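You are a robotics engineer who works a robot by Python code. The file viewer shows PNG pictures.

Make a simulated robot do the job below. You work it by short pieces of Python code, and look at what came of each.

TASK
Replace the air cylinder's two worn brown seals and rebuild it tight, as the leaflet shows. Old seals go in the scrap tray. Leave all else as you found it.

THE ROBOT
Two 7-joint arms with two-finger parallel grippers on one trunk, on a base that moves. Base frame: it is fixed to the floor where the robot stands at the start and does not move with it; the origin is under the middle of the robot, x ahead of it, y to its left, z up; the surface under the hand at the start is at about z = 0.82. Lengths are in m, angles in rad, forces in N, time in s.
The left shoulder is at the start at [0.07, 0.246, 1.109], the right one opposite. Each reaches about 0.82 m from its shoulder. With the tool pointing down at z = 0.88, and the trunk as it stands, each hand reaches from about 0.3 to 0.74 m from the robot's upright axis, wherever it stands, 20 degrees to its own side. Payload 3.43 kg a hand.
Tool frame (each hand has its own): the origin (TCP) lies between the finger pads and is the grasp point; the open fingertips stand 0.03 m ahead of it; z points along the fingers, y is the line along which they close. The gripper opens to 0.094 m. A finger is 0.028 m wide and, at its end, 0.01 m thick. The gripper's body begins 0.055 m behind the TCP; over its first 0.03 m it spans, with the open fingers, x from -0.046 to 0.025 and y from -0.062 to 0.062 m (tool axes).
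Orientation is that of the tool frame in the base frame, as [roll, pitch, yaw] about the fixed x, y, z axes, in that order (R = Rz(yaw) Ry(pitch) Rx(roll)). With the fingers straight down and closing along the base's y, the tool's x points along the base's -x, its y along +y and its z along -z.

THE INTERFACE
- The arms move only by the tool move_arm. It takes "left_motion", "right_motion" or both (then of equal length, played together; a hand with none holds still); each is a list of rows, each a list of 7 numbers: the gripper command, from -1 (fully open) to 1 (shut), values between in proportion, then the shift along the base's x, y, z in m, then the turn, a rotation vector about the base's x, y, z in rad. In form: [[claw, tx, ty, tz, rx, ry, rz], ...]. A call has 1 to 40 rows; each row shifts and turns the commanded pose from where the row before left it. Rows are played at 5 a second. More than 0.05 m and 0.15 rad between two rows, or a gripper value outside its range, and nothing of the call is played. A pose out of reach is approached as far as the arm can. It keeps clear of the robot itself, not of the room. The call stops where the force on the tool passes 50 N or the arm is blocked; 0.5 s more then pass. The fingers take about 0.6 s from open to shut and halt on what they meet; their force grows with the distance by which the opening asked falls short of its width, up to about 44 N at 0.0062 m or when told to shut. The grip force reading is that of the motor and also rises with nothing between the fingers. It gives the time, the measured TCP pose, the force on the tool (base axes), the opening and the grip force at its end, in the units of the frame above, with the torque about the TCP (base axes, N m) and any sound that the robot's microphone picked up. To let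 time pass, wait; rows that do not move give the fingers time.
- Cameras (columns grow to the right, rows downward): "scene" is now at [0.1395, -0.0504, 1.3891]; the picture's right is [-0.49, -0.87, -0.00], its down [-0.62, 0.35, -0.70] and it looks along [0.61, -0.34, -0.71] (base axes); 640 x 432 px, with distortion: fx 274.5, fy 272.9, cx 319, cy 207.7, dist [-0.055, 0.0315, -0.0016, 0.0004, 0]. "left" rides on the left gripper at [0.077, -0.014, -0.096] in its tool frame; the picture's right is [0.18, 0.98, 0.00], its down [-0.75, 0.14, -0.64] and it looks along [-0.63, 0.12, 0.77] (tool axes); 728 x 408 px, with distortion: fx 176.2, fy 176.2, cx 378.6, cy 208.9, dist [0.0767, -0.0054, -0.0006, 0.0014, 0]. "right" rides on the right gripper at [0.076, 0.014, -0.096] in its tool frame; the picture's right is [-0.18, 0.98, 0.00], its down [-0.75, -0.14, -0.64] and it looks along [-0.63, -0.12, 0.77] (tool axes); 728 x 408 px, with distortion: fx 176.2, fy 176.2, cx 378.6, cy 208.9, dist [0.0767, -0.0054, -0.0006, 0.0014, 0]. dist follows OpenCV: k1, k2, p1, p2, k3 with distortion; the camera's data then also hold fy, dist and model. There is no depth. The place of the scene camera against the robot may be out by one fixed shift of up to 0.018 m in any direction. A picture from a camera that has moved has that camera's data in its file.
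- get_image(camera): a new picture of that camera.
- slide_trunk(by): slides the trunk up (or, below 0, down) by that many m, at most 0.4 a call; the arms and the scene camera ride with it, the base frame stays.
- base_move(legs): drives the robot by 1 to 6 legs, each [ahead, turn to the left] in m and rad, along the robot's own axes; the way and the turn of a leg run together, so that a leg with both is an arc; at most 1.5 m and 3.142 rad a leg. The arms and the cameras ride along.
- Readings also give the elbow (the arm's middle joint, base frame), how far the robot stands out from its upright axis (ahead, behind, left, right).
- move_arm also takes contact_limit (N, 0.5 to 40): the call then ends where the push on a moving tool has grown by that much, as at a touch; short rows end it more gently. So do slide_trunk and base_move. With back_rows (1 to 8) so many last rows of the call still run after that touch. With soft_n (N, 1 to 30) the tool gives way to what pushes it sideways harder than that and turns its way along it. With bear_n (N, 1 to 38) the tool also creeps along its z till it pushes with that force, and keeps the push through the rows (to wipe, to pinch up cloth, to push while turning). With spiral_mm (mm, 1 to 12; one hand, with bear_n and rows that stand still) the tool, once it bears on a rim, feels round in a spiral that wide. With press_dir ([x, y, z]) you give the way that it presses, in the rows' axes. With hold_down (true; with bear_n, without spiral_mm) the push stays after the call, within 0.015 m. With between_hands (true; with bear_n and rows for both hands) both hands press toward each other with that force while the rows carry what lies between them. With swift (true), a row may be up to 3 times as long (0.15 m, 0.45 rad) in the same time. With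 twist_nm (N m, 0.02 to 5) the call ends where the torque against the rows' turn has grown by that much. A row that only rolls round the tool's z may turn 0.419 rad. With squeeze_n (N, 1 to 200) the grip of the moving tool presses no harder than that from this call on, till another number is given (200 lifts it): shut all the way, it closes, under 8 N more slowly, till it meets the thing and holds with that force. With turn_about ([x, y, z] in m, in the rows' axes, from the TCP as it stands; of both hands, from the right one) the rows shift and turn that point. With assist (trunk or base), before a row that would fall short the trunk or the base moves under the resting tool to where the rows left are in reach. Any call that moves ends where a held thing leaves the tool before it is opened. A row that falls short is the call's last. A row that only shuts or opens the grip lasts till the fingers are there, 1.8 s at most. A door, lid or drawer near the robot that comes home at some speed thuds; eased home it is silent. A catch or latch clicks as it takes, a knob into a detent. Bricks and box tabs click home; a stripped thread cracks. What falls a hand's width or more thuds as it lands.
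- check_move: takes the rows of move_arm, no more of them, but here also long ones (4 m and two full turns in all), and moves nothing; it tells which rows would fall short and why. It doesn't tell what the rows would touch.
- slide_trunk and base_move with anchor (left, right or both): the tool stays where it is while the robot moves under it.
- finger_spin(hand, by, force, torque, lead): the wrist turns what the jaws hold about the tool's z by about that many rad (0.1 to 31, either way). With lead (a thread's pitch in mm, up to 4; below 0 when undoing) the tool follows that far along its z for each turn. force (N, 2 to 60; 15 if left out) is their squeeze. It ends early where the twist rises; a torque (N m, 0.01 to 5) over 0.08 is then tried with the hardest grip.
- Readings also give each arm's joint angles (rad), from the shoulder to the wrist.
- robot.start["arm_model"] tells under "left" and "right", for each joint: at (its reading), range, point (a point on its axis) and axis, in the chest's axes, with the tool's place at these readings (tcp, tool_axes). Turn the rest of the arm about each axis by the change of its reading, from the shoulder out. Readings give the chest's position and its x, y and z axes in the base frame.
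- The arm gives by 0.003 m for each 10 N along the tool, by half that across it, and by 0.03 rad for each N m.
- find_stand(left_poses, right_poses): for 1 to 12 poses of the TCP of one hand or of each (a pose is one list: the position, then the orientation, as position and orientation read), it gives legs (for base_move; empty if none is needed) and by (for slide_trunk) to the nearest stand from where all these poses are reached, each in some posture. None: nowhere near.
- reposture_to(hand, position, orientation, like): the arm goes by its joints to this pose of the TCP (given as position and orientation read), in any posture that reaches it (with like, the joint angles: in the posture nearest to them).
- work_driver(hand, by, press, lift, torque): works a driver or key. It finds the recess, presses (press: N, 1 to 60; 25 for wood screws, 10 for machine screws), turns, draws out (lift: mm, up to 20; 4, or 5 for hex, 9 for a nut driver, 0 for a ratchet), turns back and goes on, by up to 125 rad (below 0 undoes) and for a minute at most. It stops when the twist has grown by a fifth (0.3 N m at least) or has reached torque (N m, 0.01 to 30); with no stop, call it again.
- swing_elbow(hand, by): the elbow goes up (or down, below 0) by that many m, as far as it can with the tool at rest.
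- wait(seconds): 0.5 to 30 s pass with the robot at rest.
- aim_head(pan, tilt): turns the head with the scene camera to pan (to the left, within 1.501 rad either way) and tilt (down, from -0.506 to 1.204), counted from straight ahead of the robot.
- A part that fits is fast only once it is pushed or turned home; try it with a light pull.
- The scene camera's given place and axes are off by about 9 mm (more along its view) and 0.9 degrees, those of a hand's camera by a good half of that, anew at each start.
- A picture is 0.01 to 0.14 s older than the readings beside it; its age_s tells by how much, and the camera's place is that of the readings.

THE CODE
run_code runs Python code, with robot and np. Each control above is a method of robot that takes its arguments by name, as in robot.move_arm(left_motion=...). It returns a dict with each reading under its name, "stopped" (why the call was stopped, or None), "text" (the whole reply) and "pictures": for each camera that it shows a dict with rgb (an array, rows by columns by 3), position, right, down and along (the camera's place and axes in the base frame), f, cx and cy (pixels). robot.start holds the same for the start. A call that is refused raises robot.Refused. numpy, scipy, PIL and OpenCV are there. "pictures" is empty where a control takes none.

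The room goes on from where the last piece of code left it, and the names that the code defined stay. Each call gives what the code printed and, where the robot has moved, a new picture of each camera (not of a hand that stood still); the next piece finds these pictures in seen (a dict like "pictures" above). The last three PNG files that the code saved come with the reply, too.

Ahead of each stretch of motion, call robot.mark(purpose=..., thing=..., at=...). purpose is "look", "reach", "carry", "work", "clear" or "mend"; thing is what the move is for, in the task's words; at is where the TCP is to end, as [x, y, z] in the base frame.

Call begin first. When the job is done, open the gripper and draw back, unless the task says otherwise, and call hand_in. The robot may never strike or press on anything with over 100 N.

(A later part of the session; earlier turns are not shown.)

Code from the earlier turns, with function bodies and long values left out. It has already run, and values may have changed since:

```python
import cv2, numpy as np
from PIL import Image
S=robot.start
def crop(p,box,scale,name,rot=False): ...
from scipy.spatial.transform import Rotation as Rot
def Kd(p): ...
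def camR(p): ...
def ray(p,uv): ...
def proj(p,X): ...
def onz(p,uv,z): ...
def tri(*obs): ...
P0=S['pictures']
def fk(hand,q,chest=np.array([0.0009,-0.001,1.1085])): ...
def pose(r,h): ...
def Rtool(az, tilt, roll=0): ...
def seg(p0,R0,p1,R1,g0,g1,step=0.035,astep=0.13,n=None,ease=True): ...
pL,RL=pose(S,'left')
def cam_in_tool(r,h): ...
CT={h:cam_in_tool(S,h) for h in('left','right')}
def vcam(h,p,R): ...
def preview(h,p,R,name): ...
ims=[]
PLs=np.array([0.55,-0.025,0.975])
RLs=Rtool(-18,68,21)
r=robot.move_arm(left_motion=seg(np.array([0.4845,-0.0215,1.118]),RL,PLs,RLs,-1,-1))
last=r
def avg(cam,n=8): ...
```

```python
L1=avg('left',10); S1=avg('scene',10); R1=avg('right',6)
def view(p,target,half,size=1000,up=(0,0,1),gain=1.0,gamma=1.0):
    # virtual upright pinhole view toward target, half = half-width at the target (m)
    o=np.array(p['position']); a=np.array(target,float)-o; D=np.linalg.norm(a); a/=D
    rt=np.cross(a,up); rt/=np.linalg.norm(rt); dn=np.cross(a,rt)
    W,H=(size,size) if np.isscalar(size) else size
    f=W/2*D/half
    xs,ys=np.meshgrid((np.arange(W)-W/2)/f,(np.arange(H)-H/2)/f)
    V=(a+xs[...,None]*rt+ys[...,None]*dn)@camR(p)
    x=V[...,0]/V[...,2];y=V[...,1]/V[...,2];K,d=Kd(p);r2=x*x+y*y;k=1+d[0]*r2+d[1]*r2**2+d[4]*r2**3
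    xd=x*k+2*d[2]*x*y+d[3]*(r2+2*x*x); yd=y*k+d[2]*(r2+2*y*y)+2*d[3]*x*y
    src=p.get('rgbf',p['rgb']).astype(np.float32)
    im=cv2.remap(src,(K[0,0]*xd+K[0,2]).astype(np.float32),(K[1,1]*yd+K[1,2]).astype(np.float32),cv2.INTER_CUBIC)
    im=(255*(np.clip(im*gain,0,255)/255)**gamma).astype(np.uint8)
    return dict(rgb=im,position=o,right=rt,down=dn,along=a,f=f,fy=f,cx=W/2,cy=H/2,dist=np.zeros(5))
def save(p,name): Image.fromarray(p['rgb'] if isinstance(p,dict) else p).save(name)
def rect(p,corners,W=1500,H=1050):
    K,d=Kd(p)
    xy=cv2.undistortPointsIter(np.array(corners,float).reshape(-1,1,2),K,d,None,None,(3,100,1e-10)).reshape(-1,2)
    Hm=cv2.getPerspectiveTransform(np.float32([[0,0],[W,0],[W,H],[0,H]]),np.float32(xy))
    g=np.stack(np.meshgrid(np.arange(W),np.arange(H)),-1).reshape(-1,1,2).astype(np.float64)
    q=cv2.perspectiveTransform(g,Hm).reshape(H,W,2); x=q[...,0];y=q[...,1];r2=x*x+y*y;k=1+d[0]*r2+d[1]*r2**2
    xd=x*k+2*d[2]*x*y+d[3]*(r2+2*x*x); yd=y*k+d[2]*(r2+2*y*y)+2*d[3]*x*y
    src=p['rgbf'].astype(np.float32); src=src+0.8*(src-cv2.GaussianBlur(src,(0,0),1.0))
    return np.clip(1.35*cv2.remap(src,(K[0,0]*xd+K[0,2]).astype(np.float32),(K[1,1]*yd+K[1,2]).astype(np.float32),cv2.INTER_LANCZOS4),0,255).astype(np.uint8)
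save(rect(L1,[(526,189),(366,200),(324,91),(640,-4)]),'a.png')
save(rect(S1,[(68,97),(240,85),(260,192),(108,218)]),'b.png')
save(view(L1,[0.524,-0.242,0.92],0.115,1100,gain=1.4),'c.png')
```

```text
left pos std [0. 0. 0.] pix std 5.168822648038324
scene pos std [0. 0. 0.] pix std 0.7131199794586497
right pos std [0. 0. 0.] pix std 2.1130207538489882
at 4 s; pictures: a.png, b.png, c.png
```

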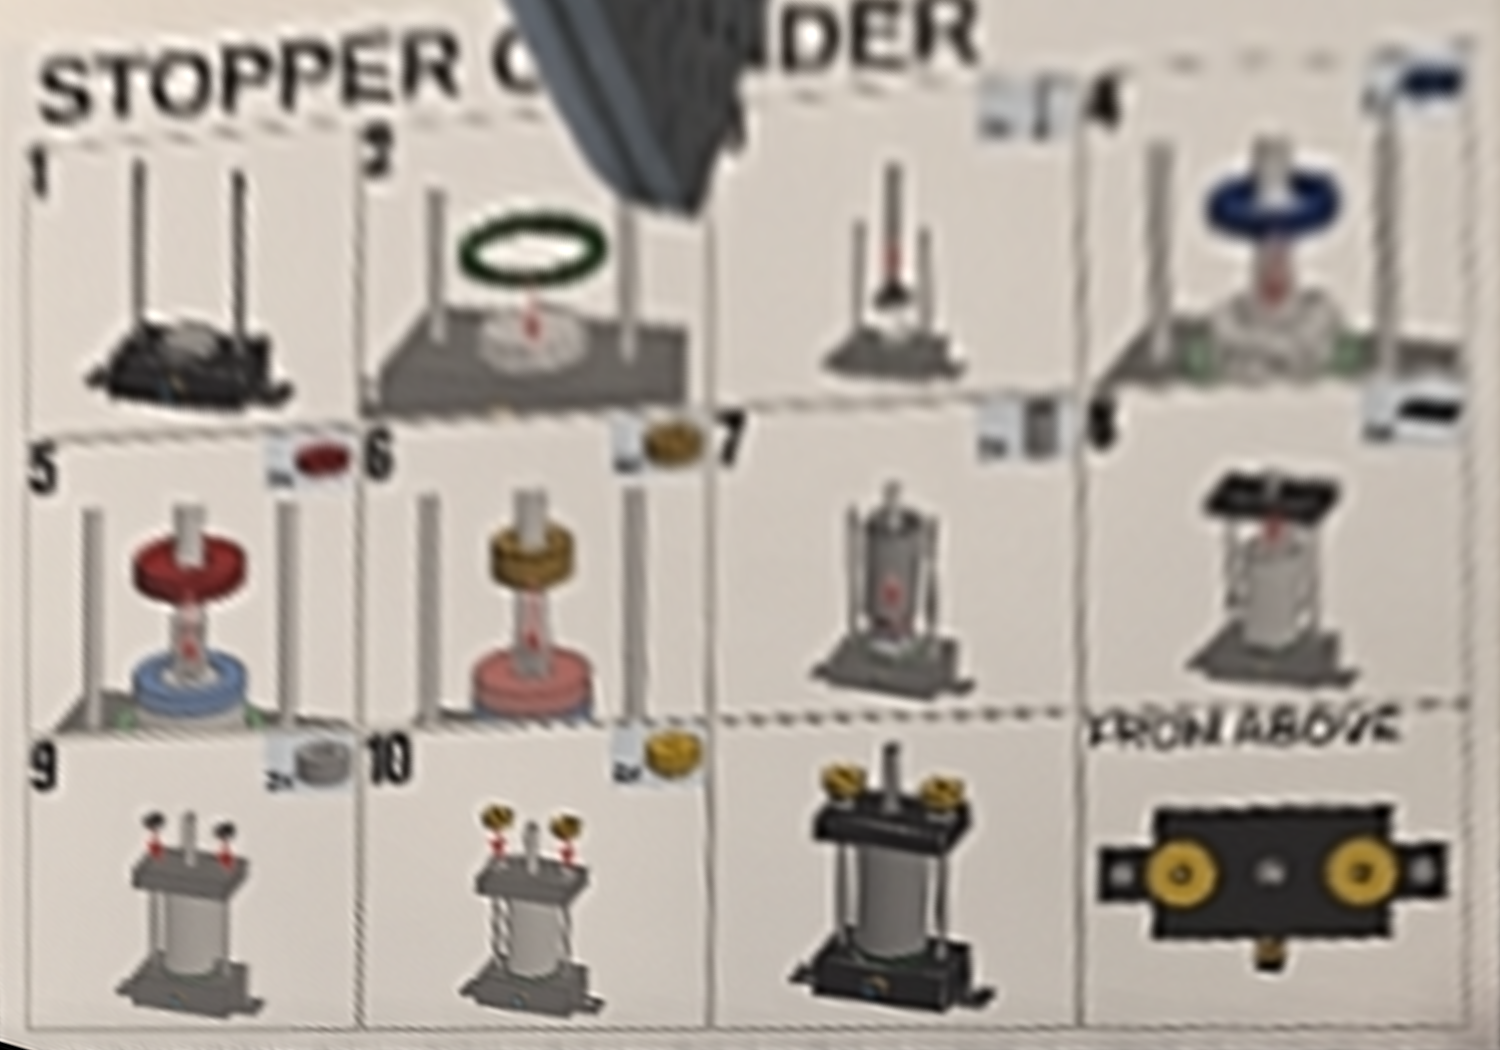

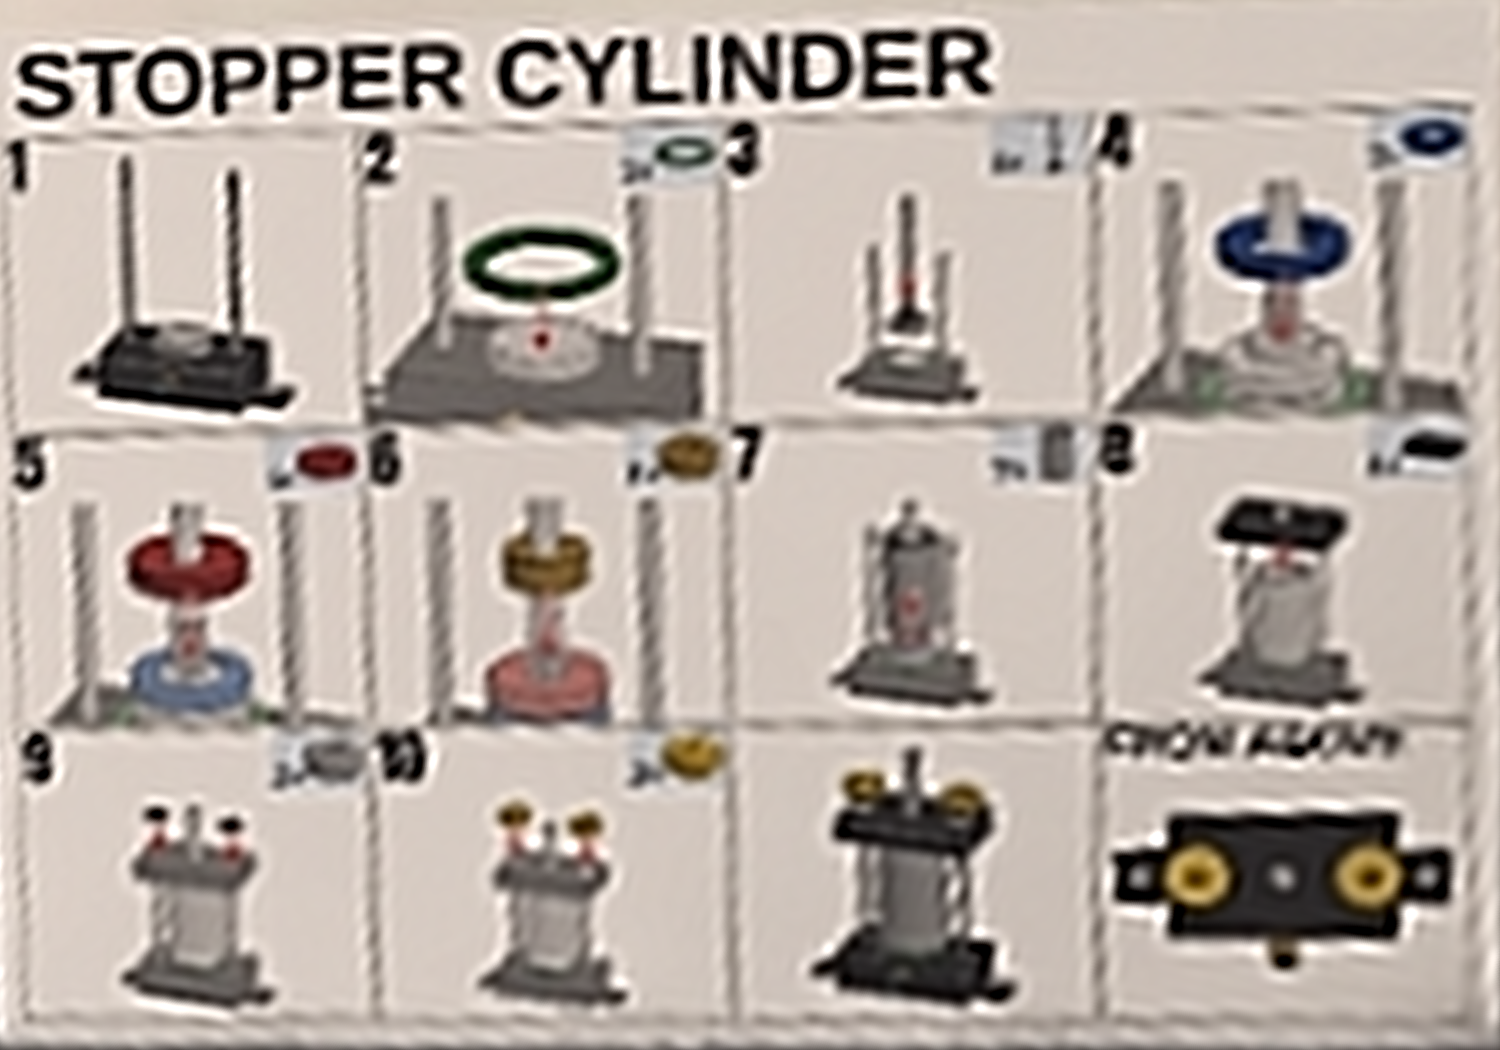

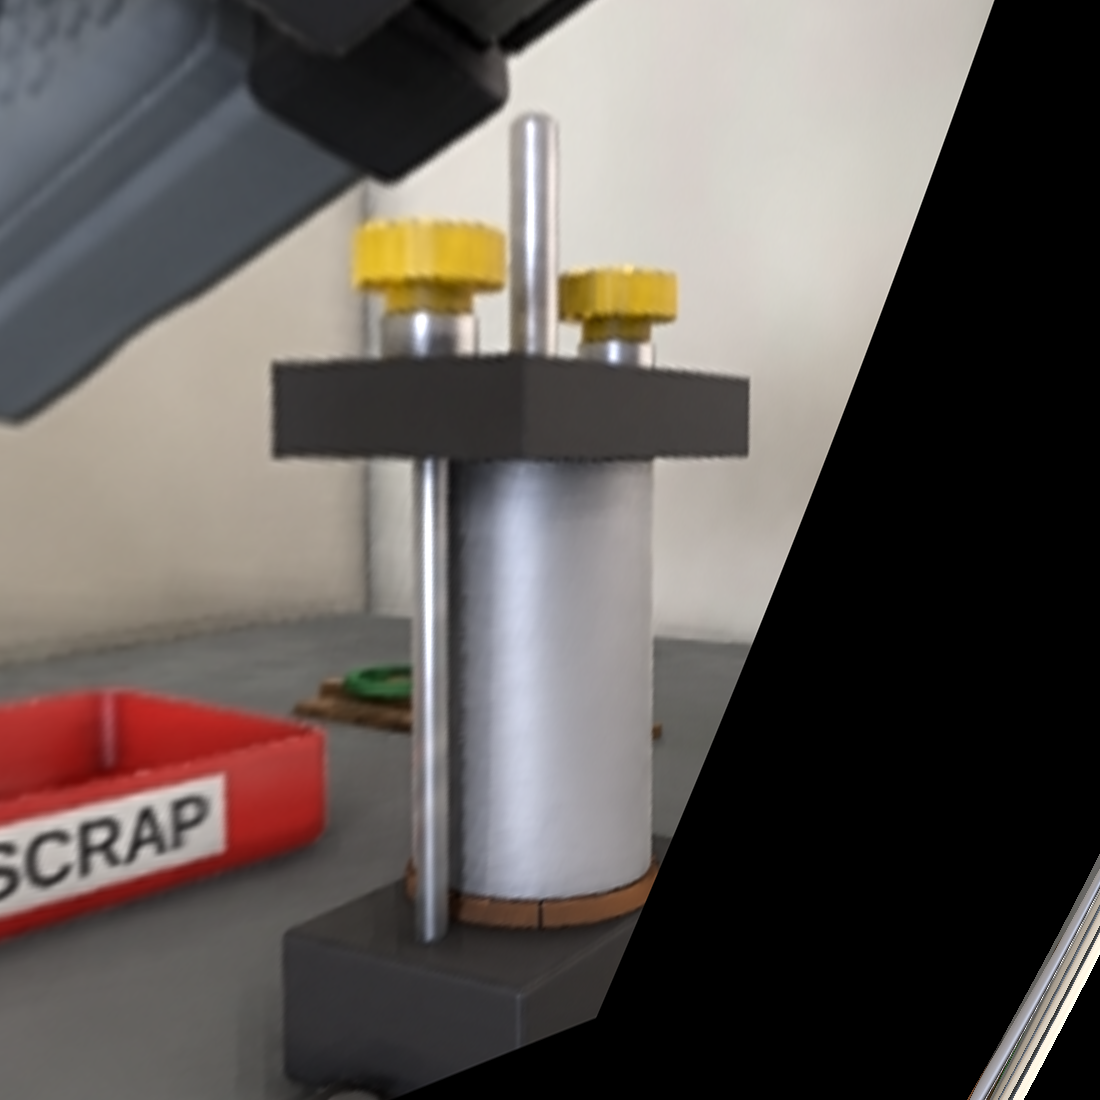

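```python
def zoom(p,box,s,gain=1.0,pts=None,lines=None,grid=10):
    x0,y0,x1,y1=box
    src=p.get('rgbf',p['rgb']).astype(np.float32)
    M=np.array([[s,0,-x0*s],[0,s,-y0*s]],float)
    im=cv2.warpAffine(src,M,(int((x1-x0)*s),int((y1-y0)*s)),flags=cv2.INTER_CUBIC)
    im=np.clip(im*gain,0,255).astype(np.uint8).copy()
    if grid:
        for x in range(int(np.ceil(x0/grid))*grid,x1,grid):
            cv2.line(im,(int((x-x0)*s),0),(int((x-x0)*s),8),(255,255,0),1); cv2.putText(im,str(x),(int((x-x0)*s)-10,20),0,0.35,(255,255,0),1)
        for y in range(int(np.ceil(y0/grid))*grid,y1,grid):
            cv2.line(im,(0,int((y-y0)*s)),(8,int((y-y0)*s)),(255,255,0),1); cv2.putText(im,str(y),(10,int((y-y0)*s)+4),0,0.35,(255,255,0),1)
    for L in (lines or []):
        q=((np.array(L)-[x0,y0])*s*16).round().astype(np.int32); cv2.polylines(im,[q],False,(0,255,0),1,cv2.LINE_AA,4)
    for q in (pts if pts is not None else []):
        q=((np.array(q)-[x0,y0])*s).round().astype(int); cv2.circle(im,tuple(map(int,q)),3,(255,0,0),-1)
    return im
def toolcam(h):
    c=dict(P0[h]); M=CT[h][1]; c.update(position=CT[h][0],right=M[:,0],down=M[:,1],along=M[:,2]); return c
def finger_lines(w):
    L=[]
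    for s in(-1,1):
        y0=s*w/2;y1=s*(w/2+0.01)
        L.append([[-.014,y0,.03],[.014,y0,.03],[.014,y1,.03],[-.014,y1,.03],[-.014,y0,.03]])
        L.append([[-.014,y0,.03],[-.014,y0,-.03]]);L.append([[.014,y0,.03],[.014,y0,-.055]]);L.append([[.014,y1,.03],[.014,y1,-.055]])
    return L
def dens(L,n=8):
    L=np.array(L,float); return np.vstack([np.linspace(L[i],L[i+1],n) for i in range(len(L)-1)])
for h,p,nm in(('right',R1,'a.png'),('left',L1,'b.png')):
    c=toolcam(h)
    save(zoom(p,(220,130,560,280),4.5,1.6,lines=[proj(c,dens(L)) for L in finger_lines(0.094)]),nm)
save(zoom(S1,(415,0,560,130),8,1.5),'c.png')
```

```text
at 4 s; pictures: a.png, b.png, c.png
```

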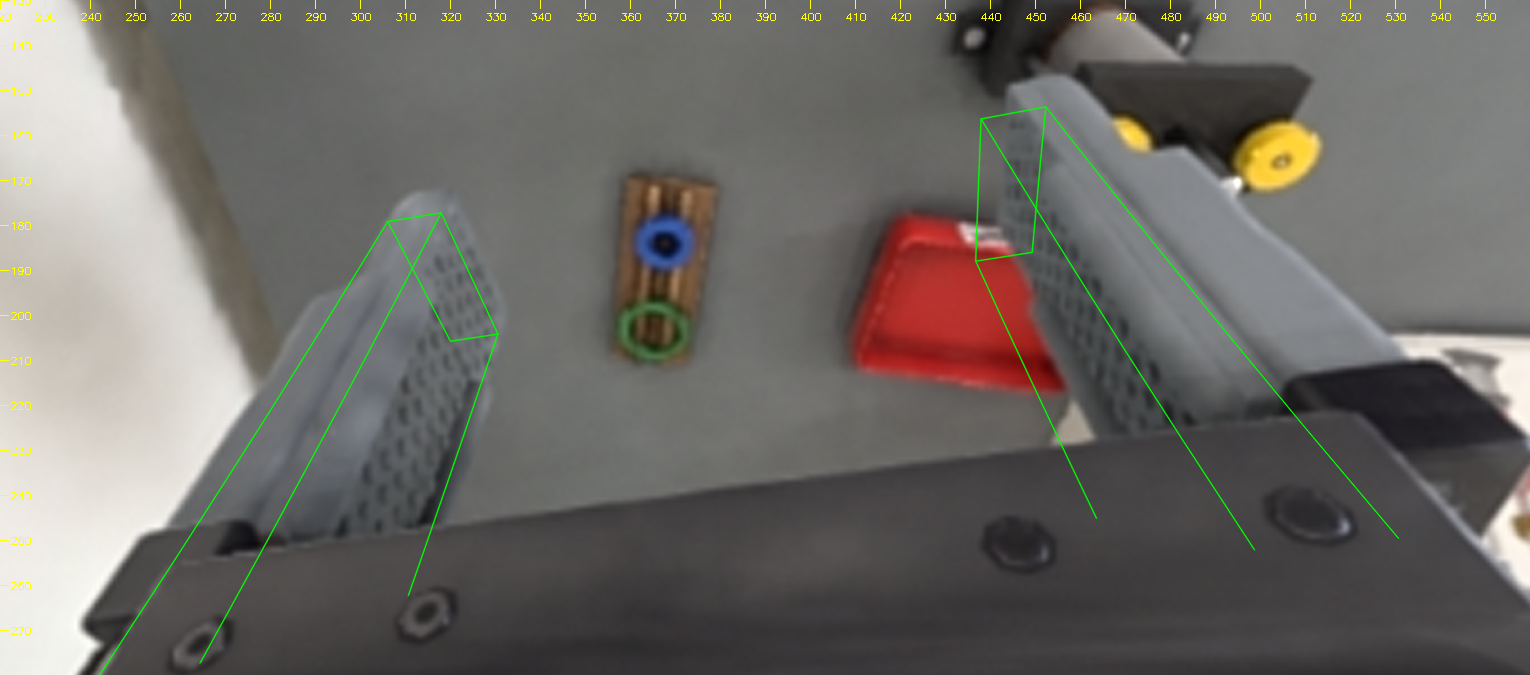

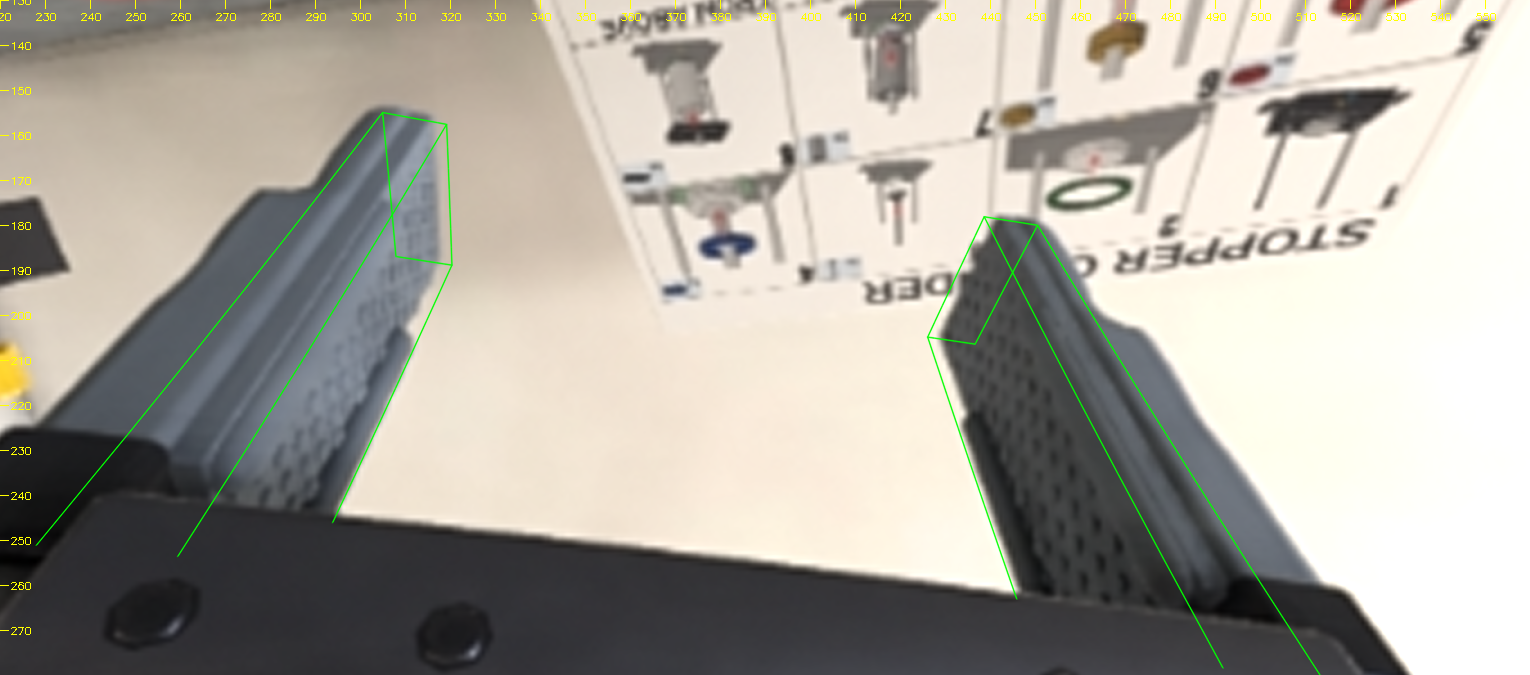

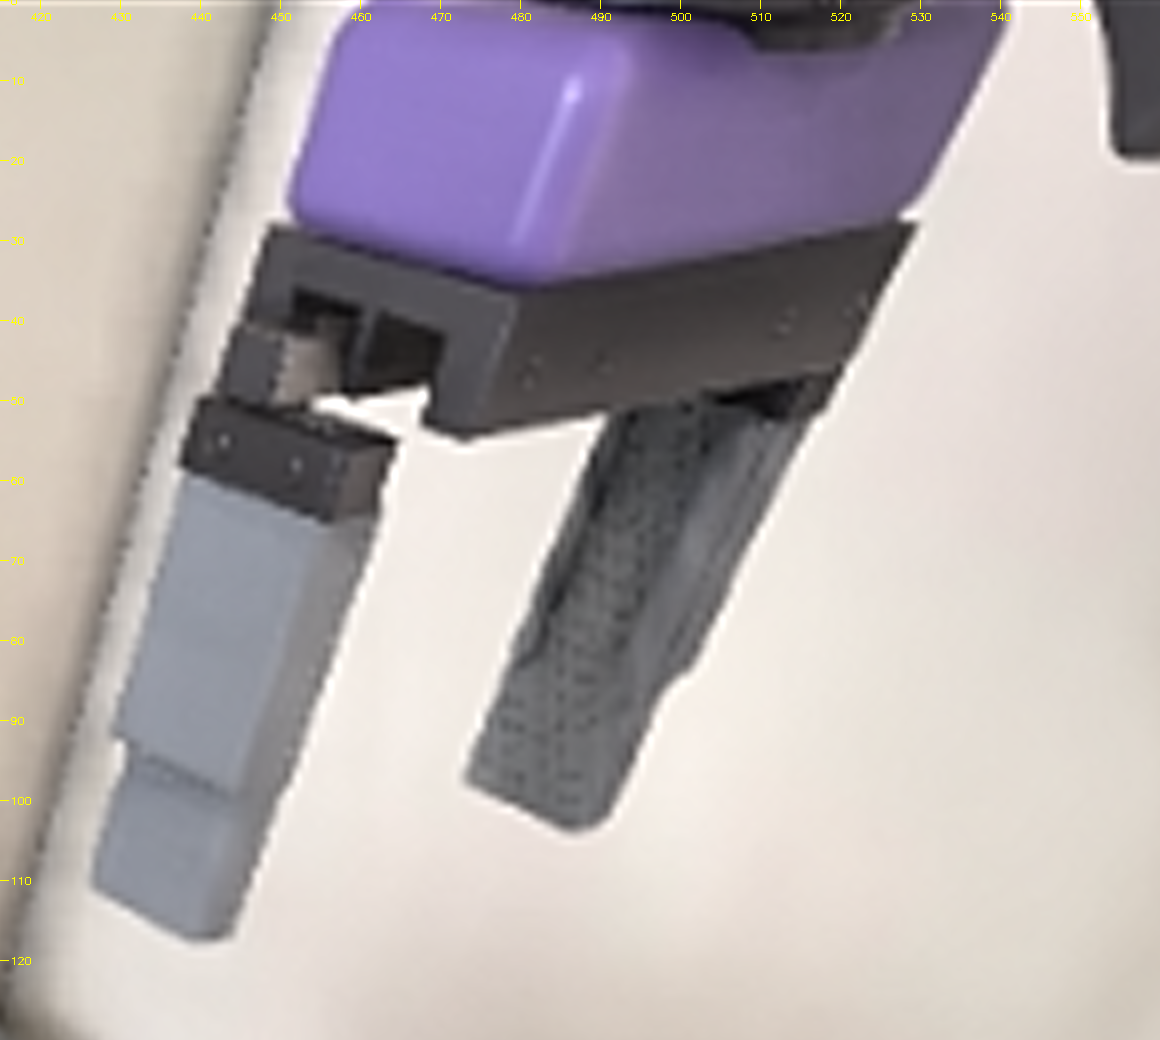

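```python
save(zoom(L1,(0,0,260,260),5,1.5),'a.png')
save(zoom(S1,(255,155,405,265),9,1.7),'b.png')
save(zoom(R1,(345,112,525,225),8,1.6),'c.png')
```

```text
at 4 s; pictures: a.png, b.png, c.png
```

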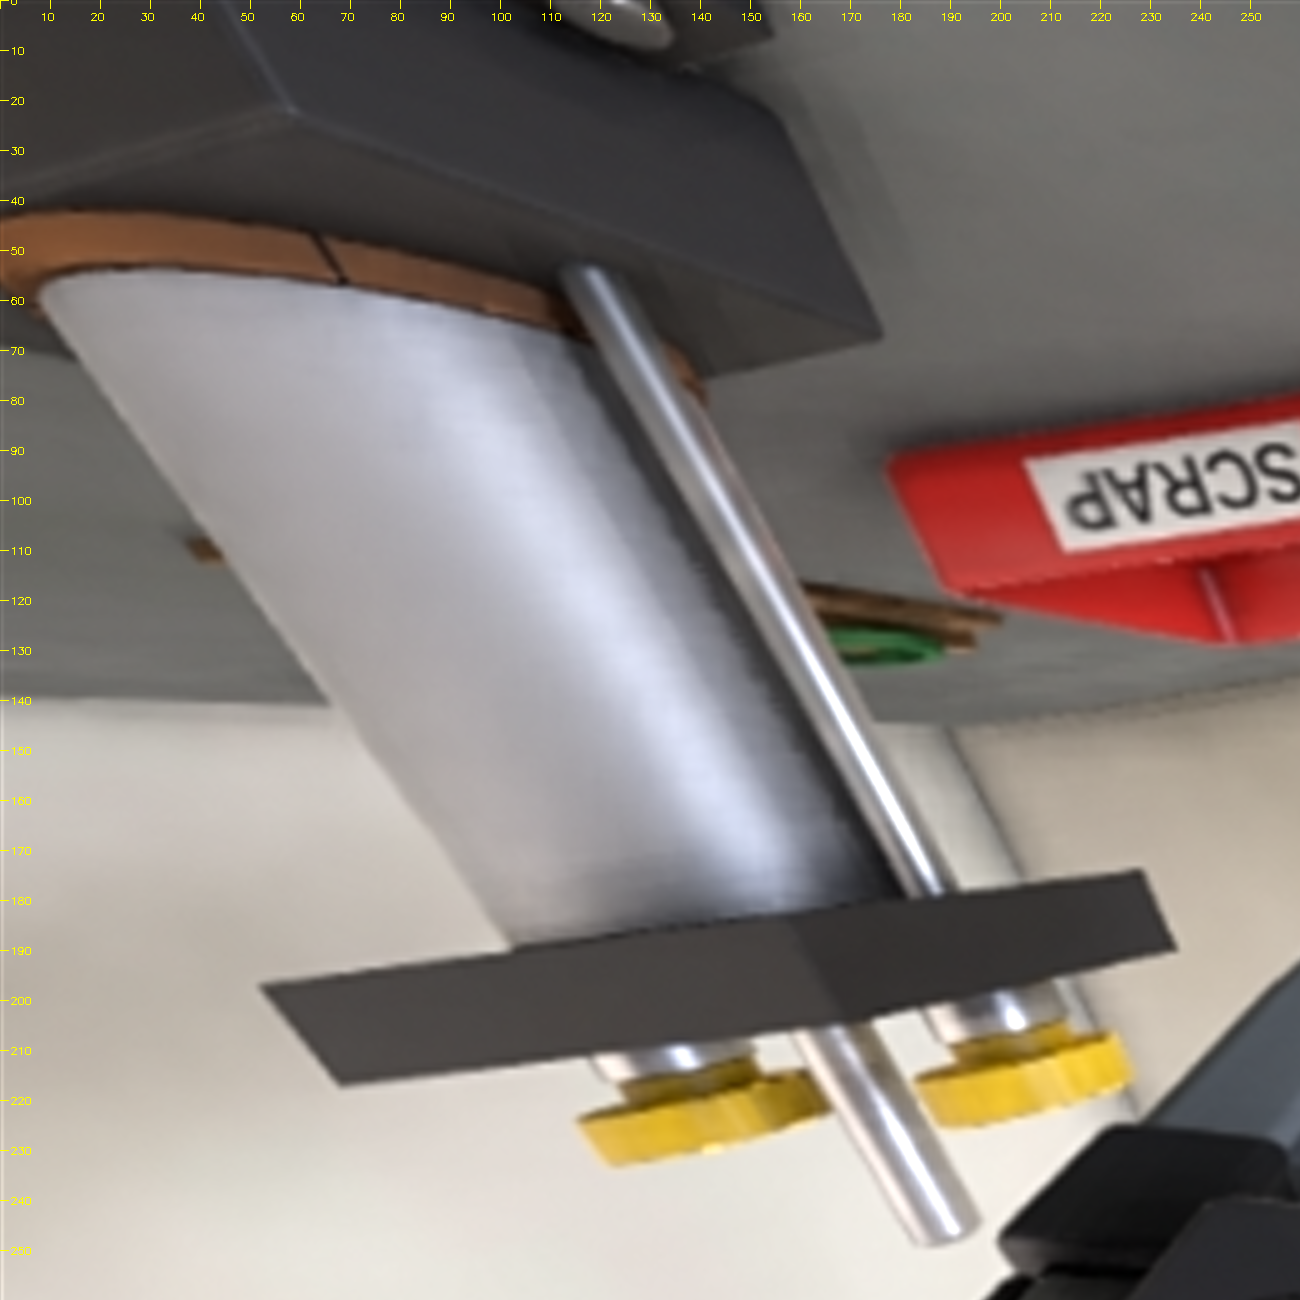

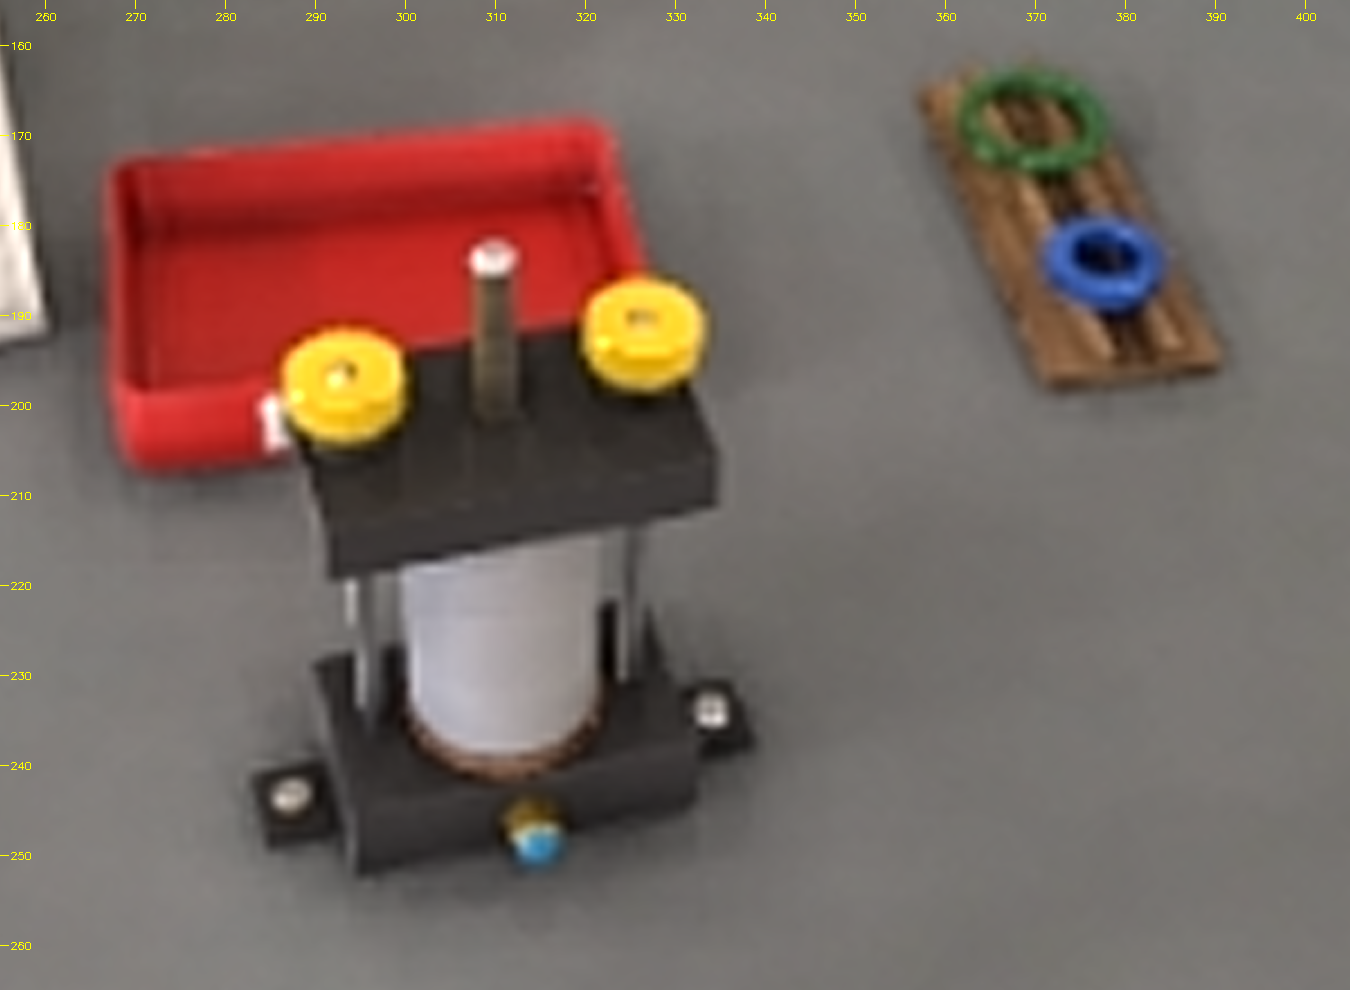

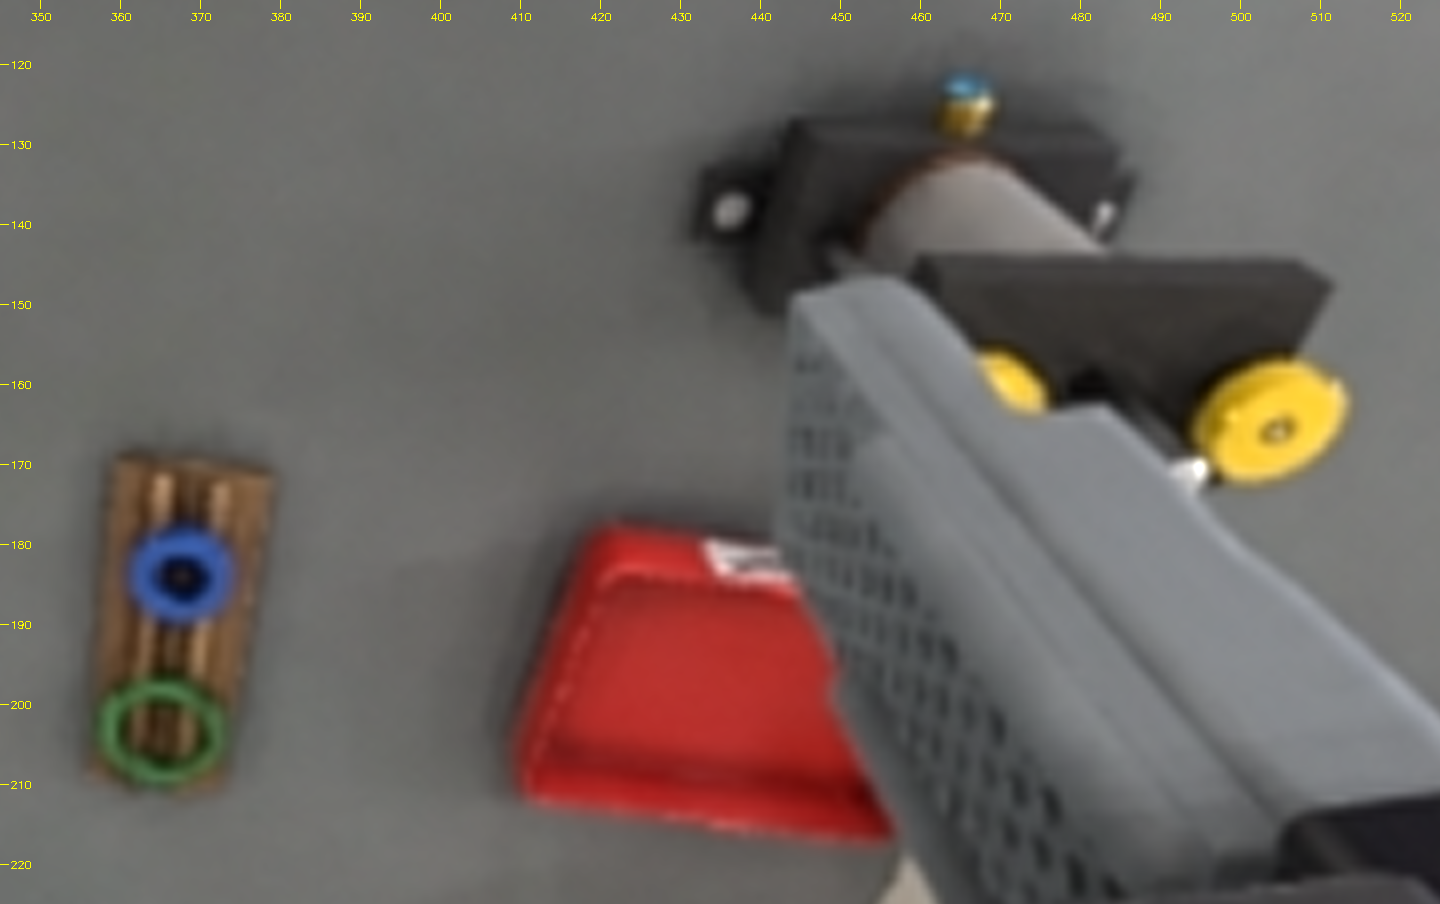

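```python
save(zoom(P0['left'],(60,70,310,215),6,1.7),'a.png')
save(zoom(L1,(170,225,580,350),3.6,2.2),'b.png')
save(zoom(R1,(200,200,610,325),3.6,2.2),'c.png')
```

```text
at 4 s; pictures: a.png, b.png, c.png
```

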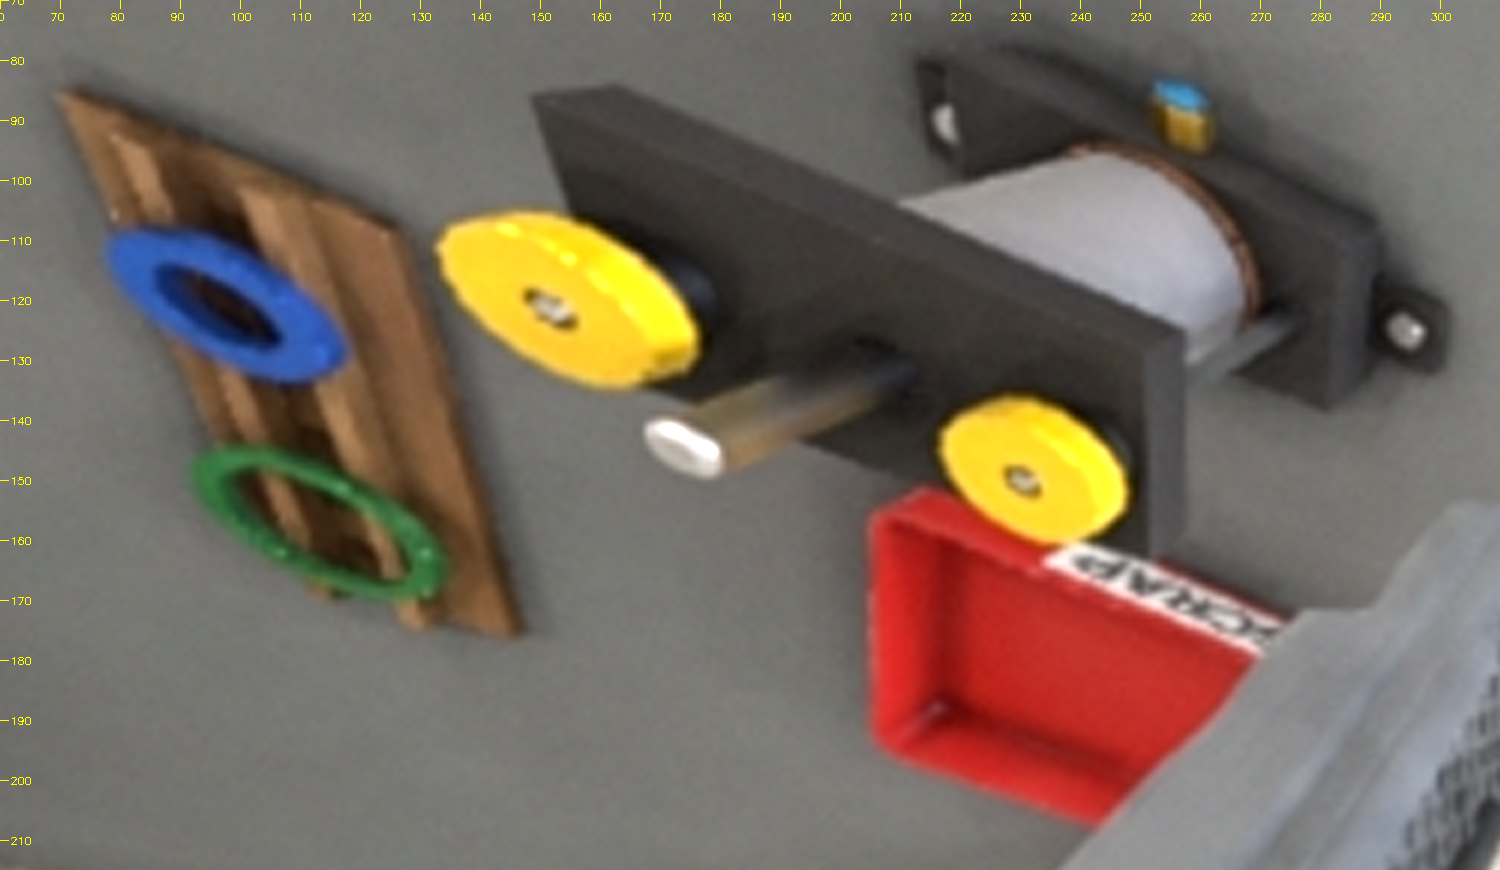

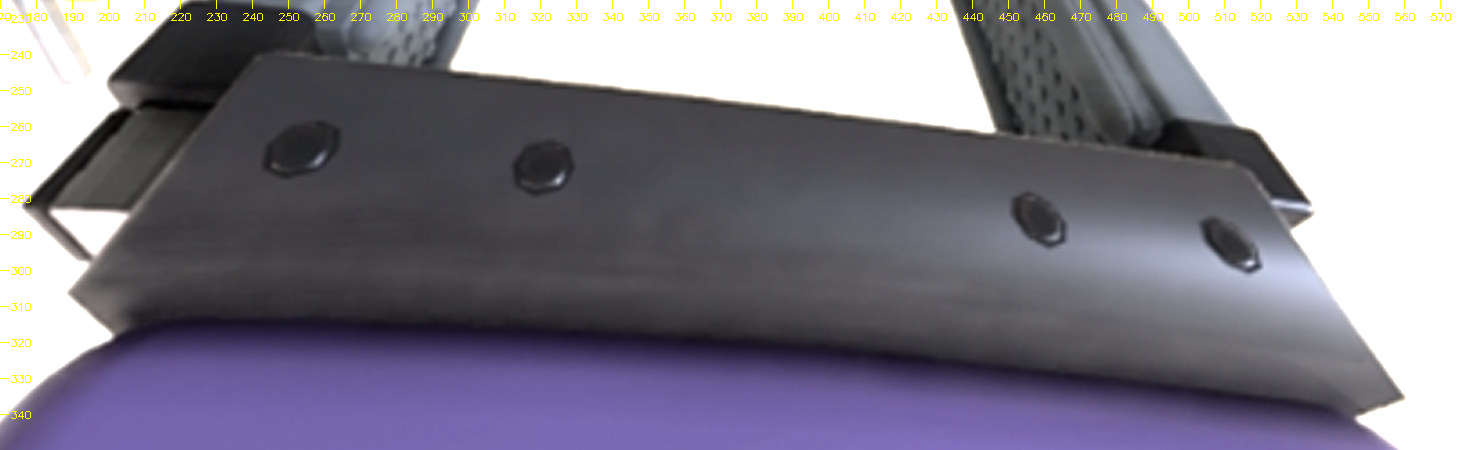

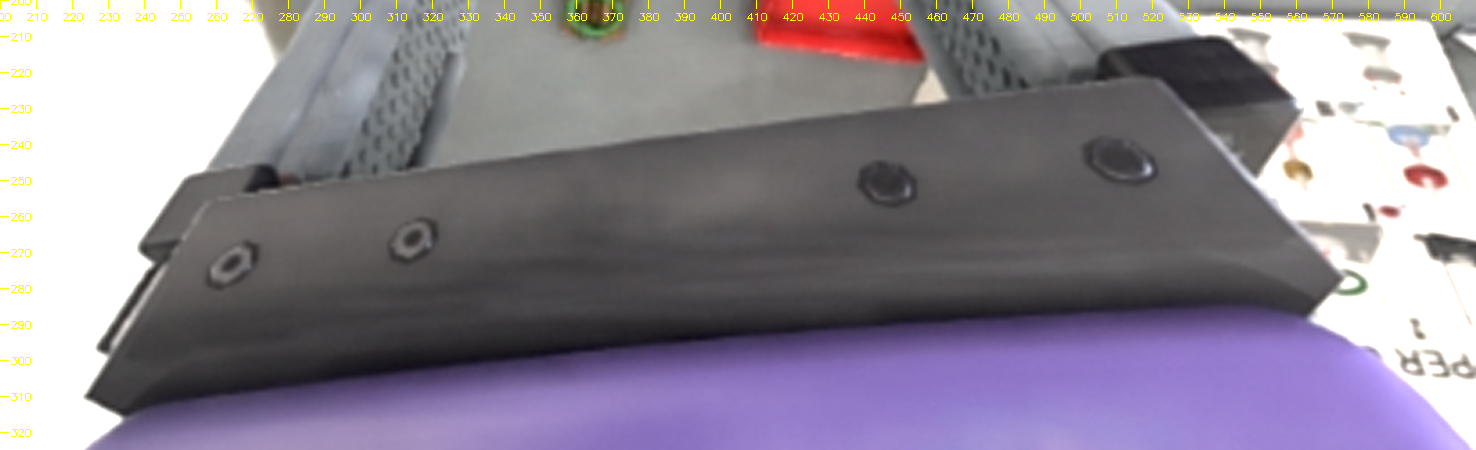

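```python
g=robot.get_image(camera='right'); print(g['text']); print(g.keys())
for h,rr,p in(('left',S,P0['left']),('left',last,L1),('left',last,last['pictures']['left']),('right',S,P0['right']),('right',last,R1)):
    pp,RR=pose(rr,h)
    f=fk(h,rr[h+'_joint angles'],np.array(rr['chest position']))
    Rc=camR(p)@CT[h][1].T
    print(h,'read',pp,'cam in tool',RR.inv().apply(p['position']-pp),'fk',f[0],'dR fk',Rot.from_matrix(f[1]@RR.as_matrix().T).as_rotvec(),'dR cam',Rot.from_matrix(Rc@RR.as_matrix().T).as_rotvec(),'cam',p['position'])
print((pose(last,'left')[1]*RLs.inv()).as_rotvec())
print(S1['position'],P0['scene']['position'],S1['along'],P0['scene']['along'])
```

```text
taken
dict_keys(['stopped', 'text', 'taken', 'pictures'])
Traceback (most recent call last):
  File "code13", line 3, in <module>
    for h,rr,p in(('left',S,P0['left']),('left',last,L1),('left',last,last['pictures']['left']),('right',S,P0['right']),('right',last,R1)):
                                                                      ~~~~~~~~~~~~~~~~^^^^^^^^
KeyError: 'left'
at 4 s; pictures: none, as the robot has not moved
```

```python
for h,rr,p in(('left',S,P0['left']),('left',last,L1),('right',S,P0['right']),('right',last,R1)):
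    pp,RR=pose(rr,h)
    f=fk(h,rr[h+'_joint angles'],np.array(rr['chest position']))
    Rc=camR(p)@CT[h][1].T
    print(h,'read',pp,'cam in tool',RR.inv().apply(p['position']-pp),'fk',f[0],'dR fk',Rot.from_matrix(f[1]@RR.as_matrix().T).as_rotvec(),'dR cam',Rot.from_matrix(Rc@RR.as_matrix().T).as_rotvec(),'cam',p['position'])
print((pose(last,'left')[1]*RLs.inv()).as_rotvec())
print(S1['position'],P0['scene']['position'],S1['along'],P0['scene']['along'])
print(last['pictures'].keys(), seen.keys())
```

```text
left read [ 0.4824 -0.0214  1.1177] cam in tool [ 0.0744 -0.0142 -0.0955] fk [ 0.4844 -0.0219  1.1181] dR fk [-0.0001  0.0004 -0.0015] dR cam [-0.  0.  0.] cam [ 0.408  -0.0357  1.2132]
left read [ 0.5497 -0.0227  0.9758] cam in tool [ 0.075  -0.0151 -0.096 ] fk [ 0.551  -0.0237  0.9766] dR fk [-0.0018  0.0004  0.001 ] dR cam [-0.0013 -0.0008 -0.0018] cam [0.4422 0.026  0.942 ]
right read [ 0.3968 -0.4328  1.215 ] cam in tool [ 0.078   0.0141 -0.096 ] fk [ 0.3975 -0.4332  1.2154] dR fk [ 0.0011 -0.0013  0.0001] dR cam [-0. -0.  0.] cam [ 0.3188 -0.4186  1.311 ]
right read [ 0.3971 -0.433   1.2148] cam in tool [ 0.0781  0.0141 -0.096 ] fk [ 0.3977 -0.4332  1.2149] dR fk [ 0.0011 -0.0001  0.0009] dR cam [ 0.0004 -0.0001  0.0001] cam [ 0.319  -0.4188  1.3108]
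[-0.0033  0.0028 -0.0037]
[ 0.1396 -0.0503  1.3885] [ 0.1395 -0.0504  1.3891] [ 0.6099 -0.3421 -0.7148] [ 0.61   -0.342  -0.7148]
dict_keys([]) dict_keys(['scene', 'right', 'left'])
at 4 s; pictures: none, as the robot has not moved
```

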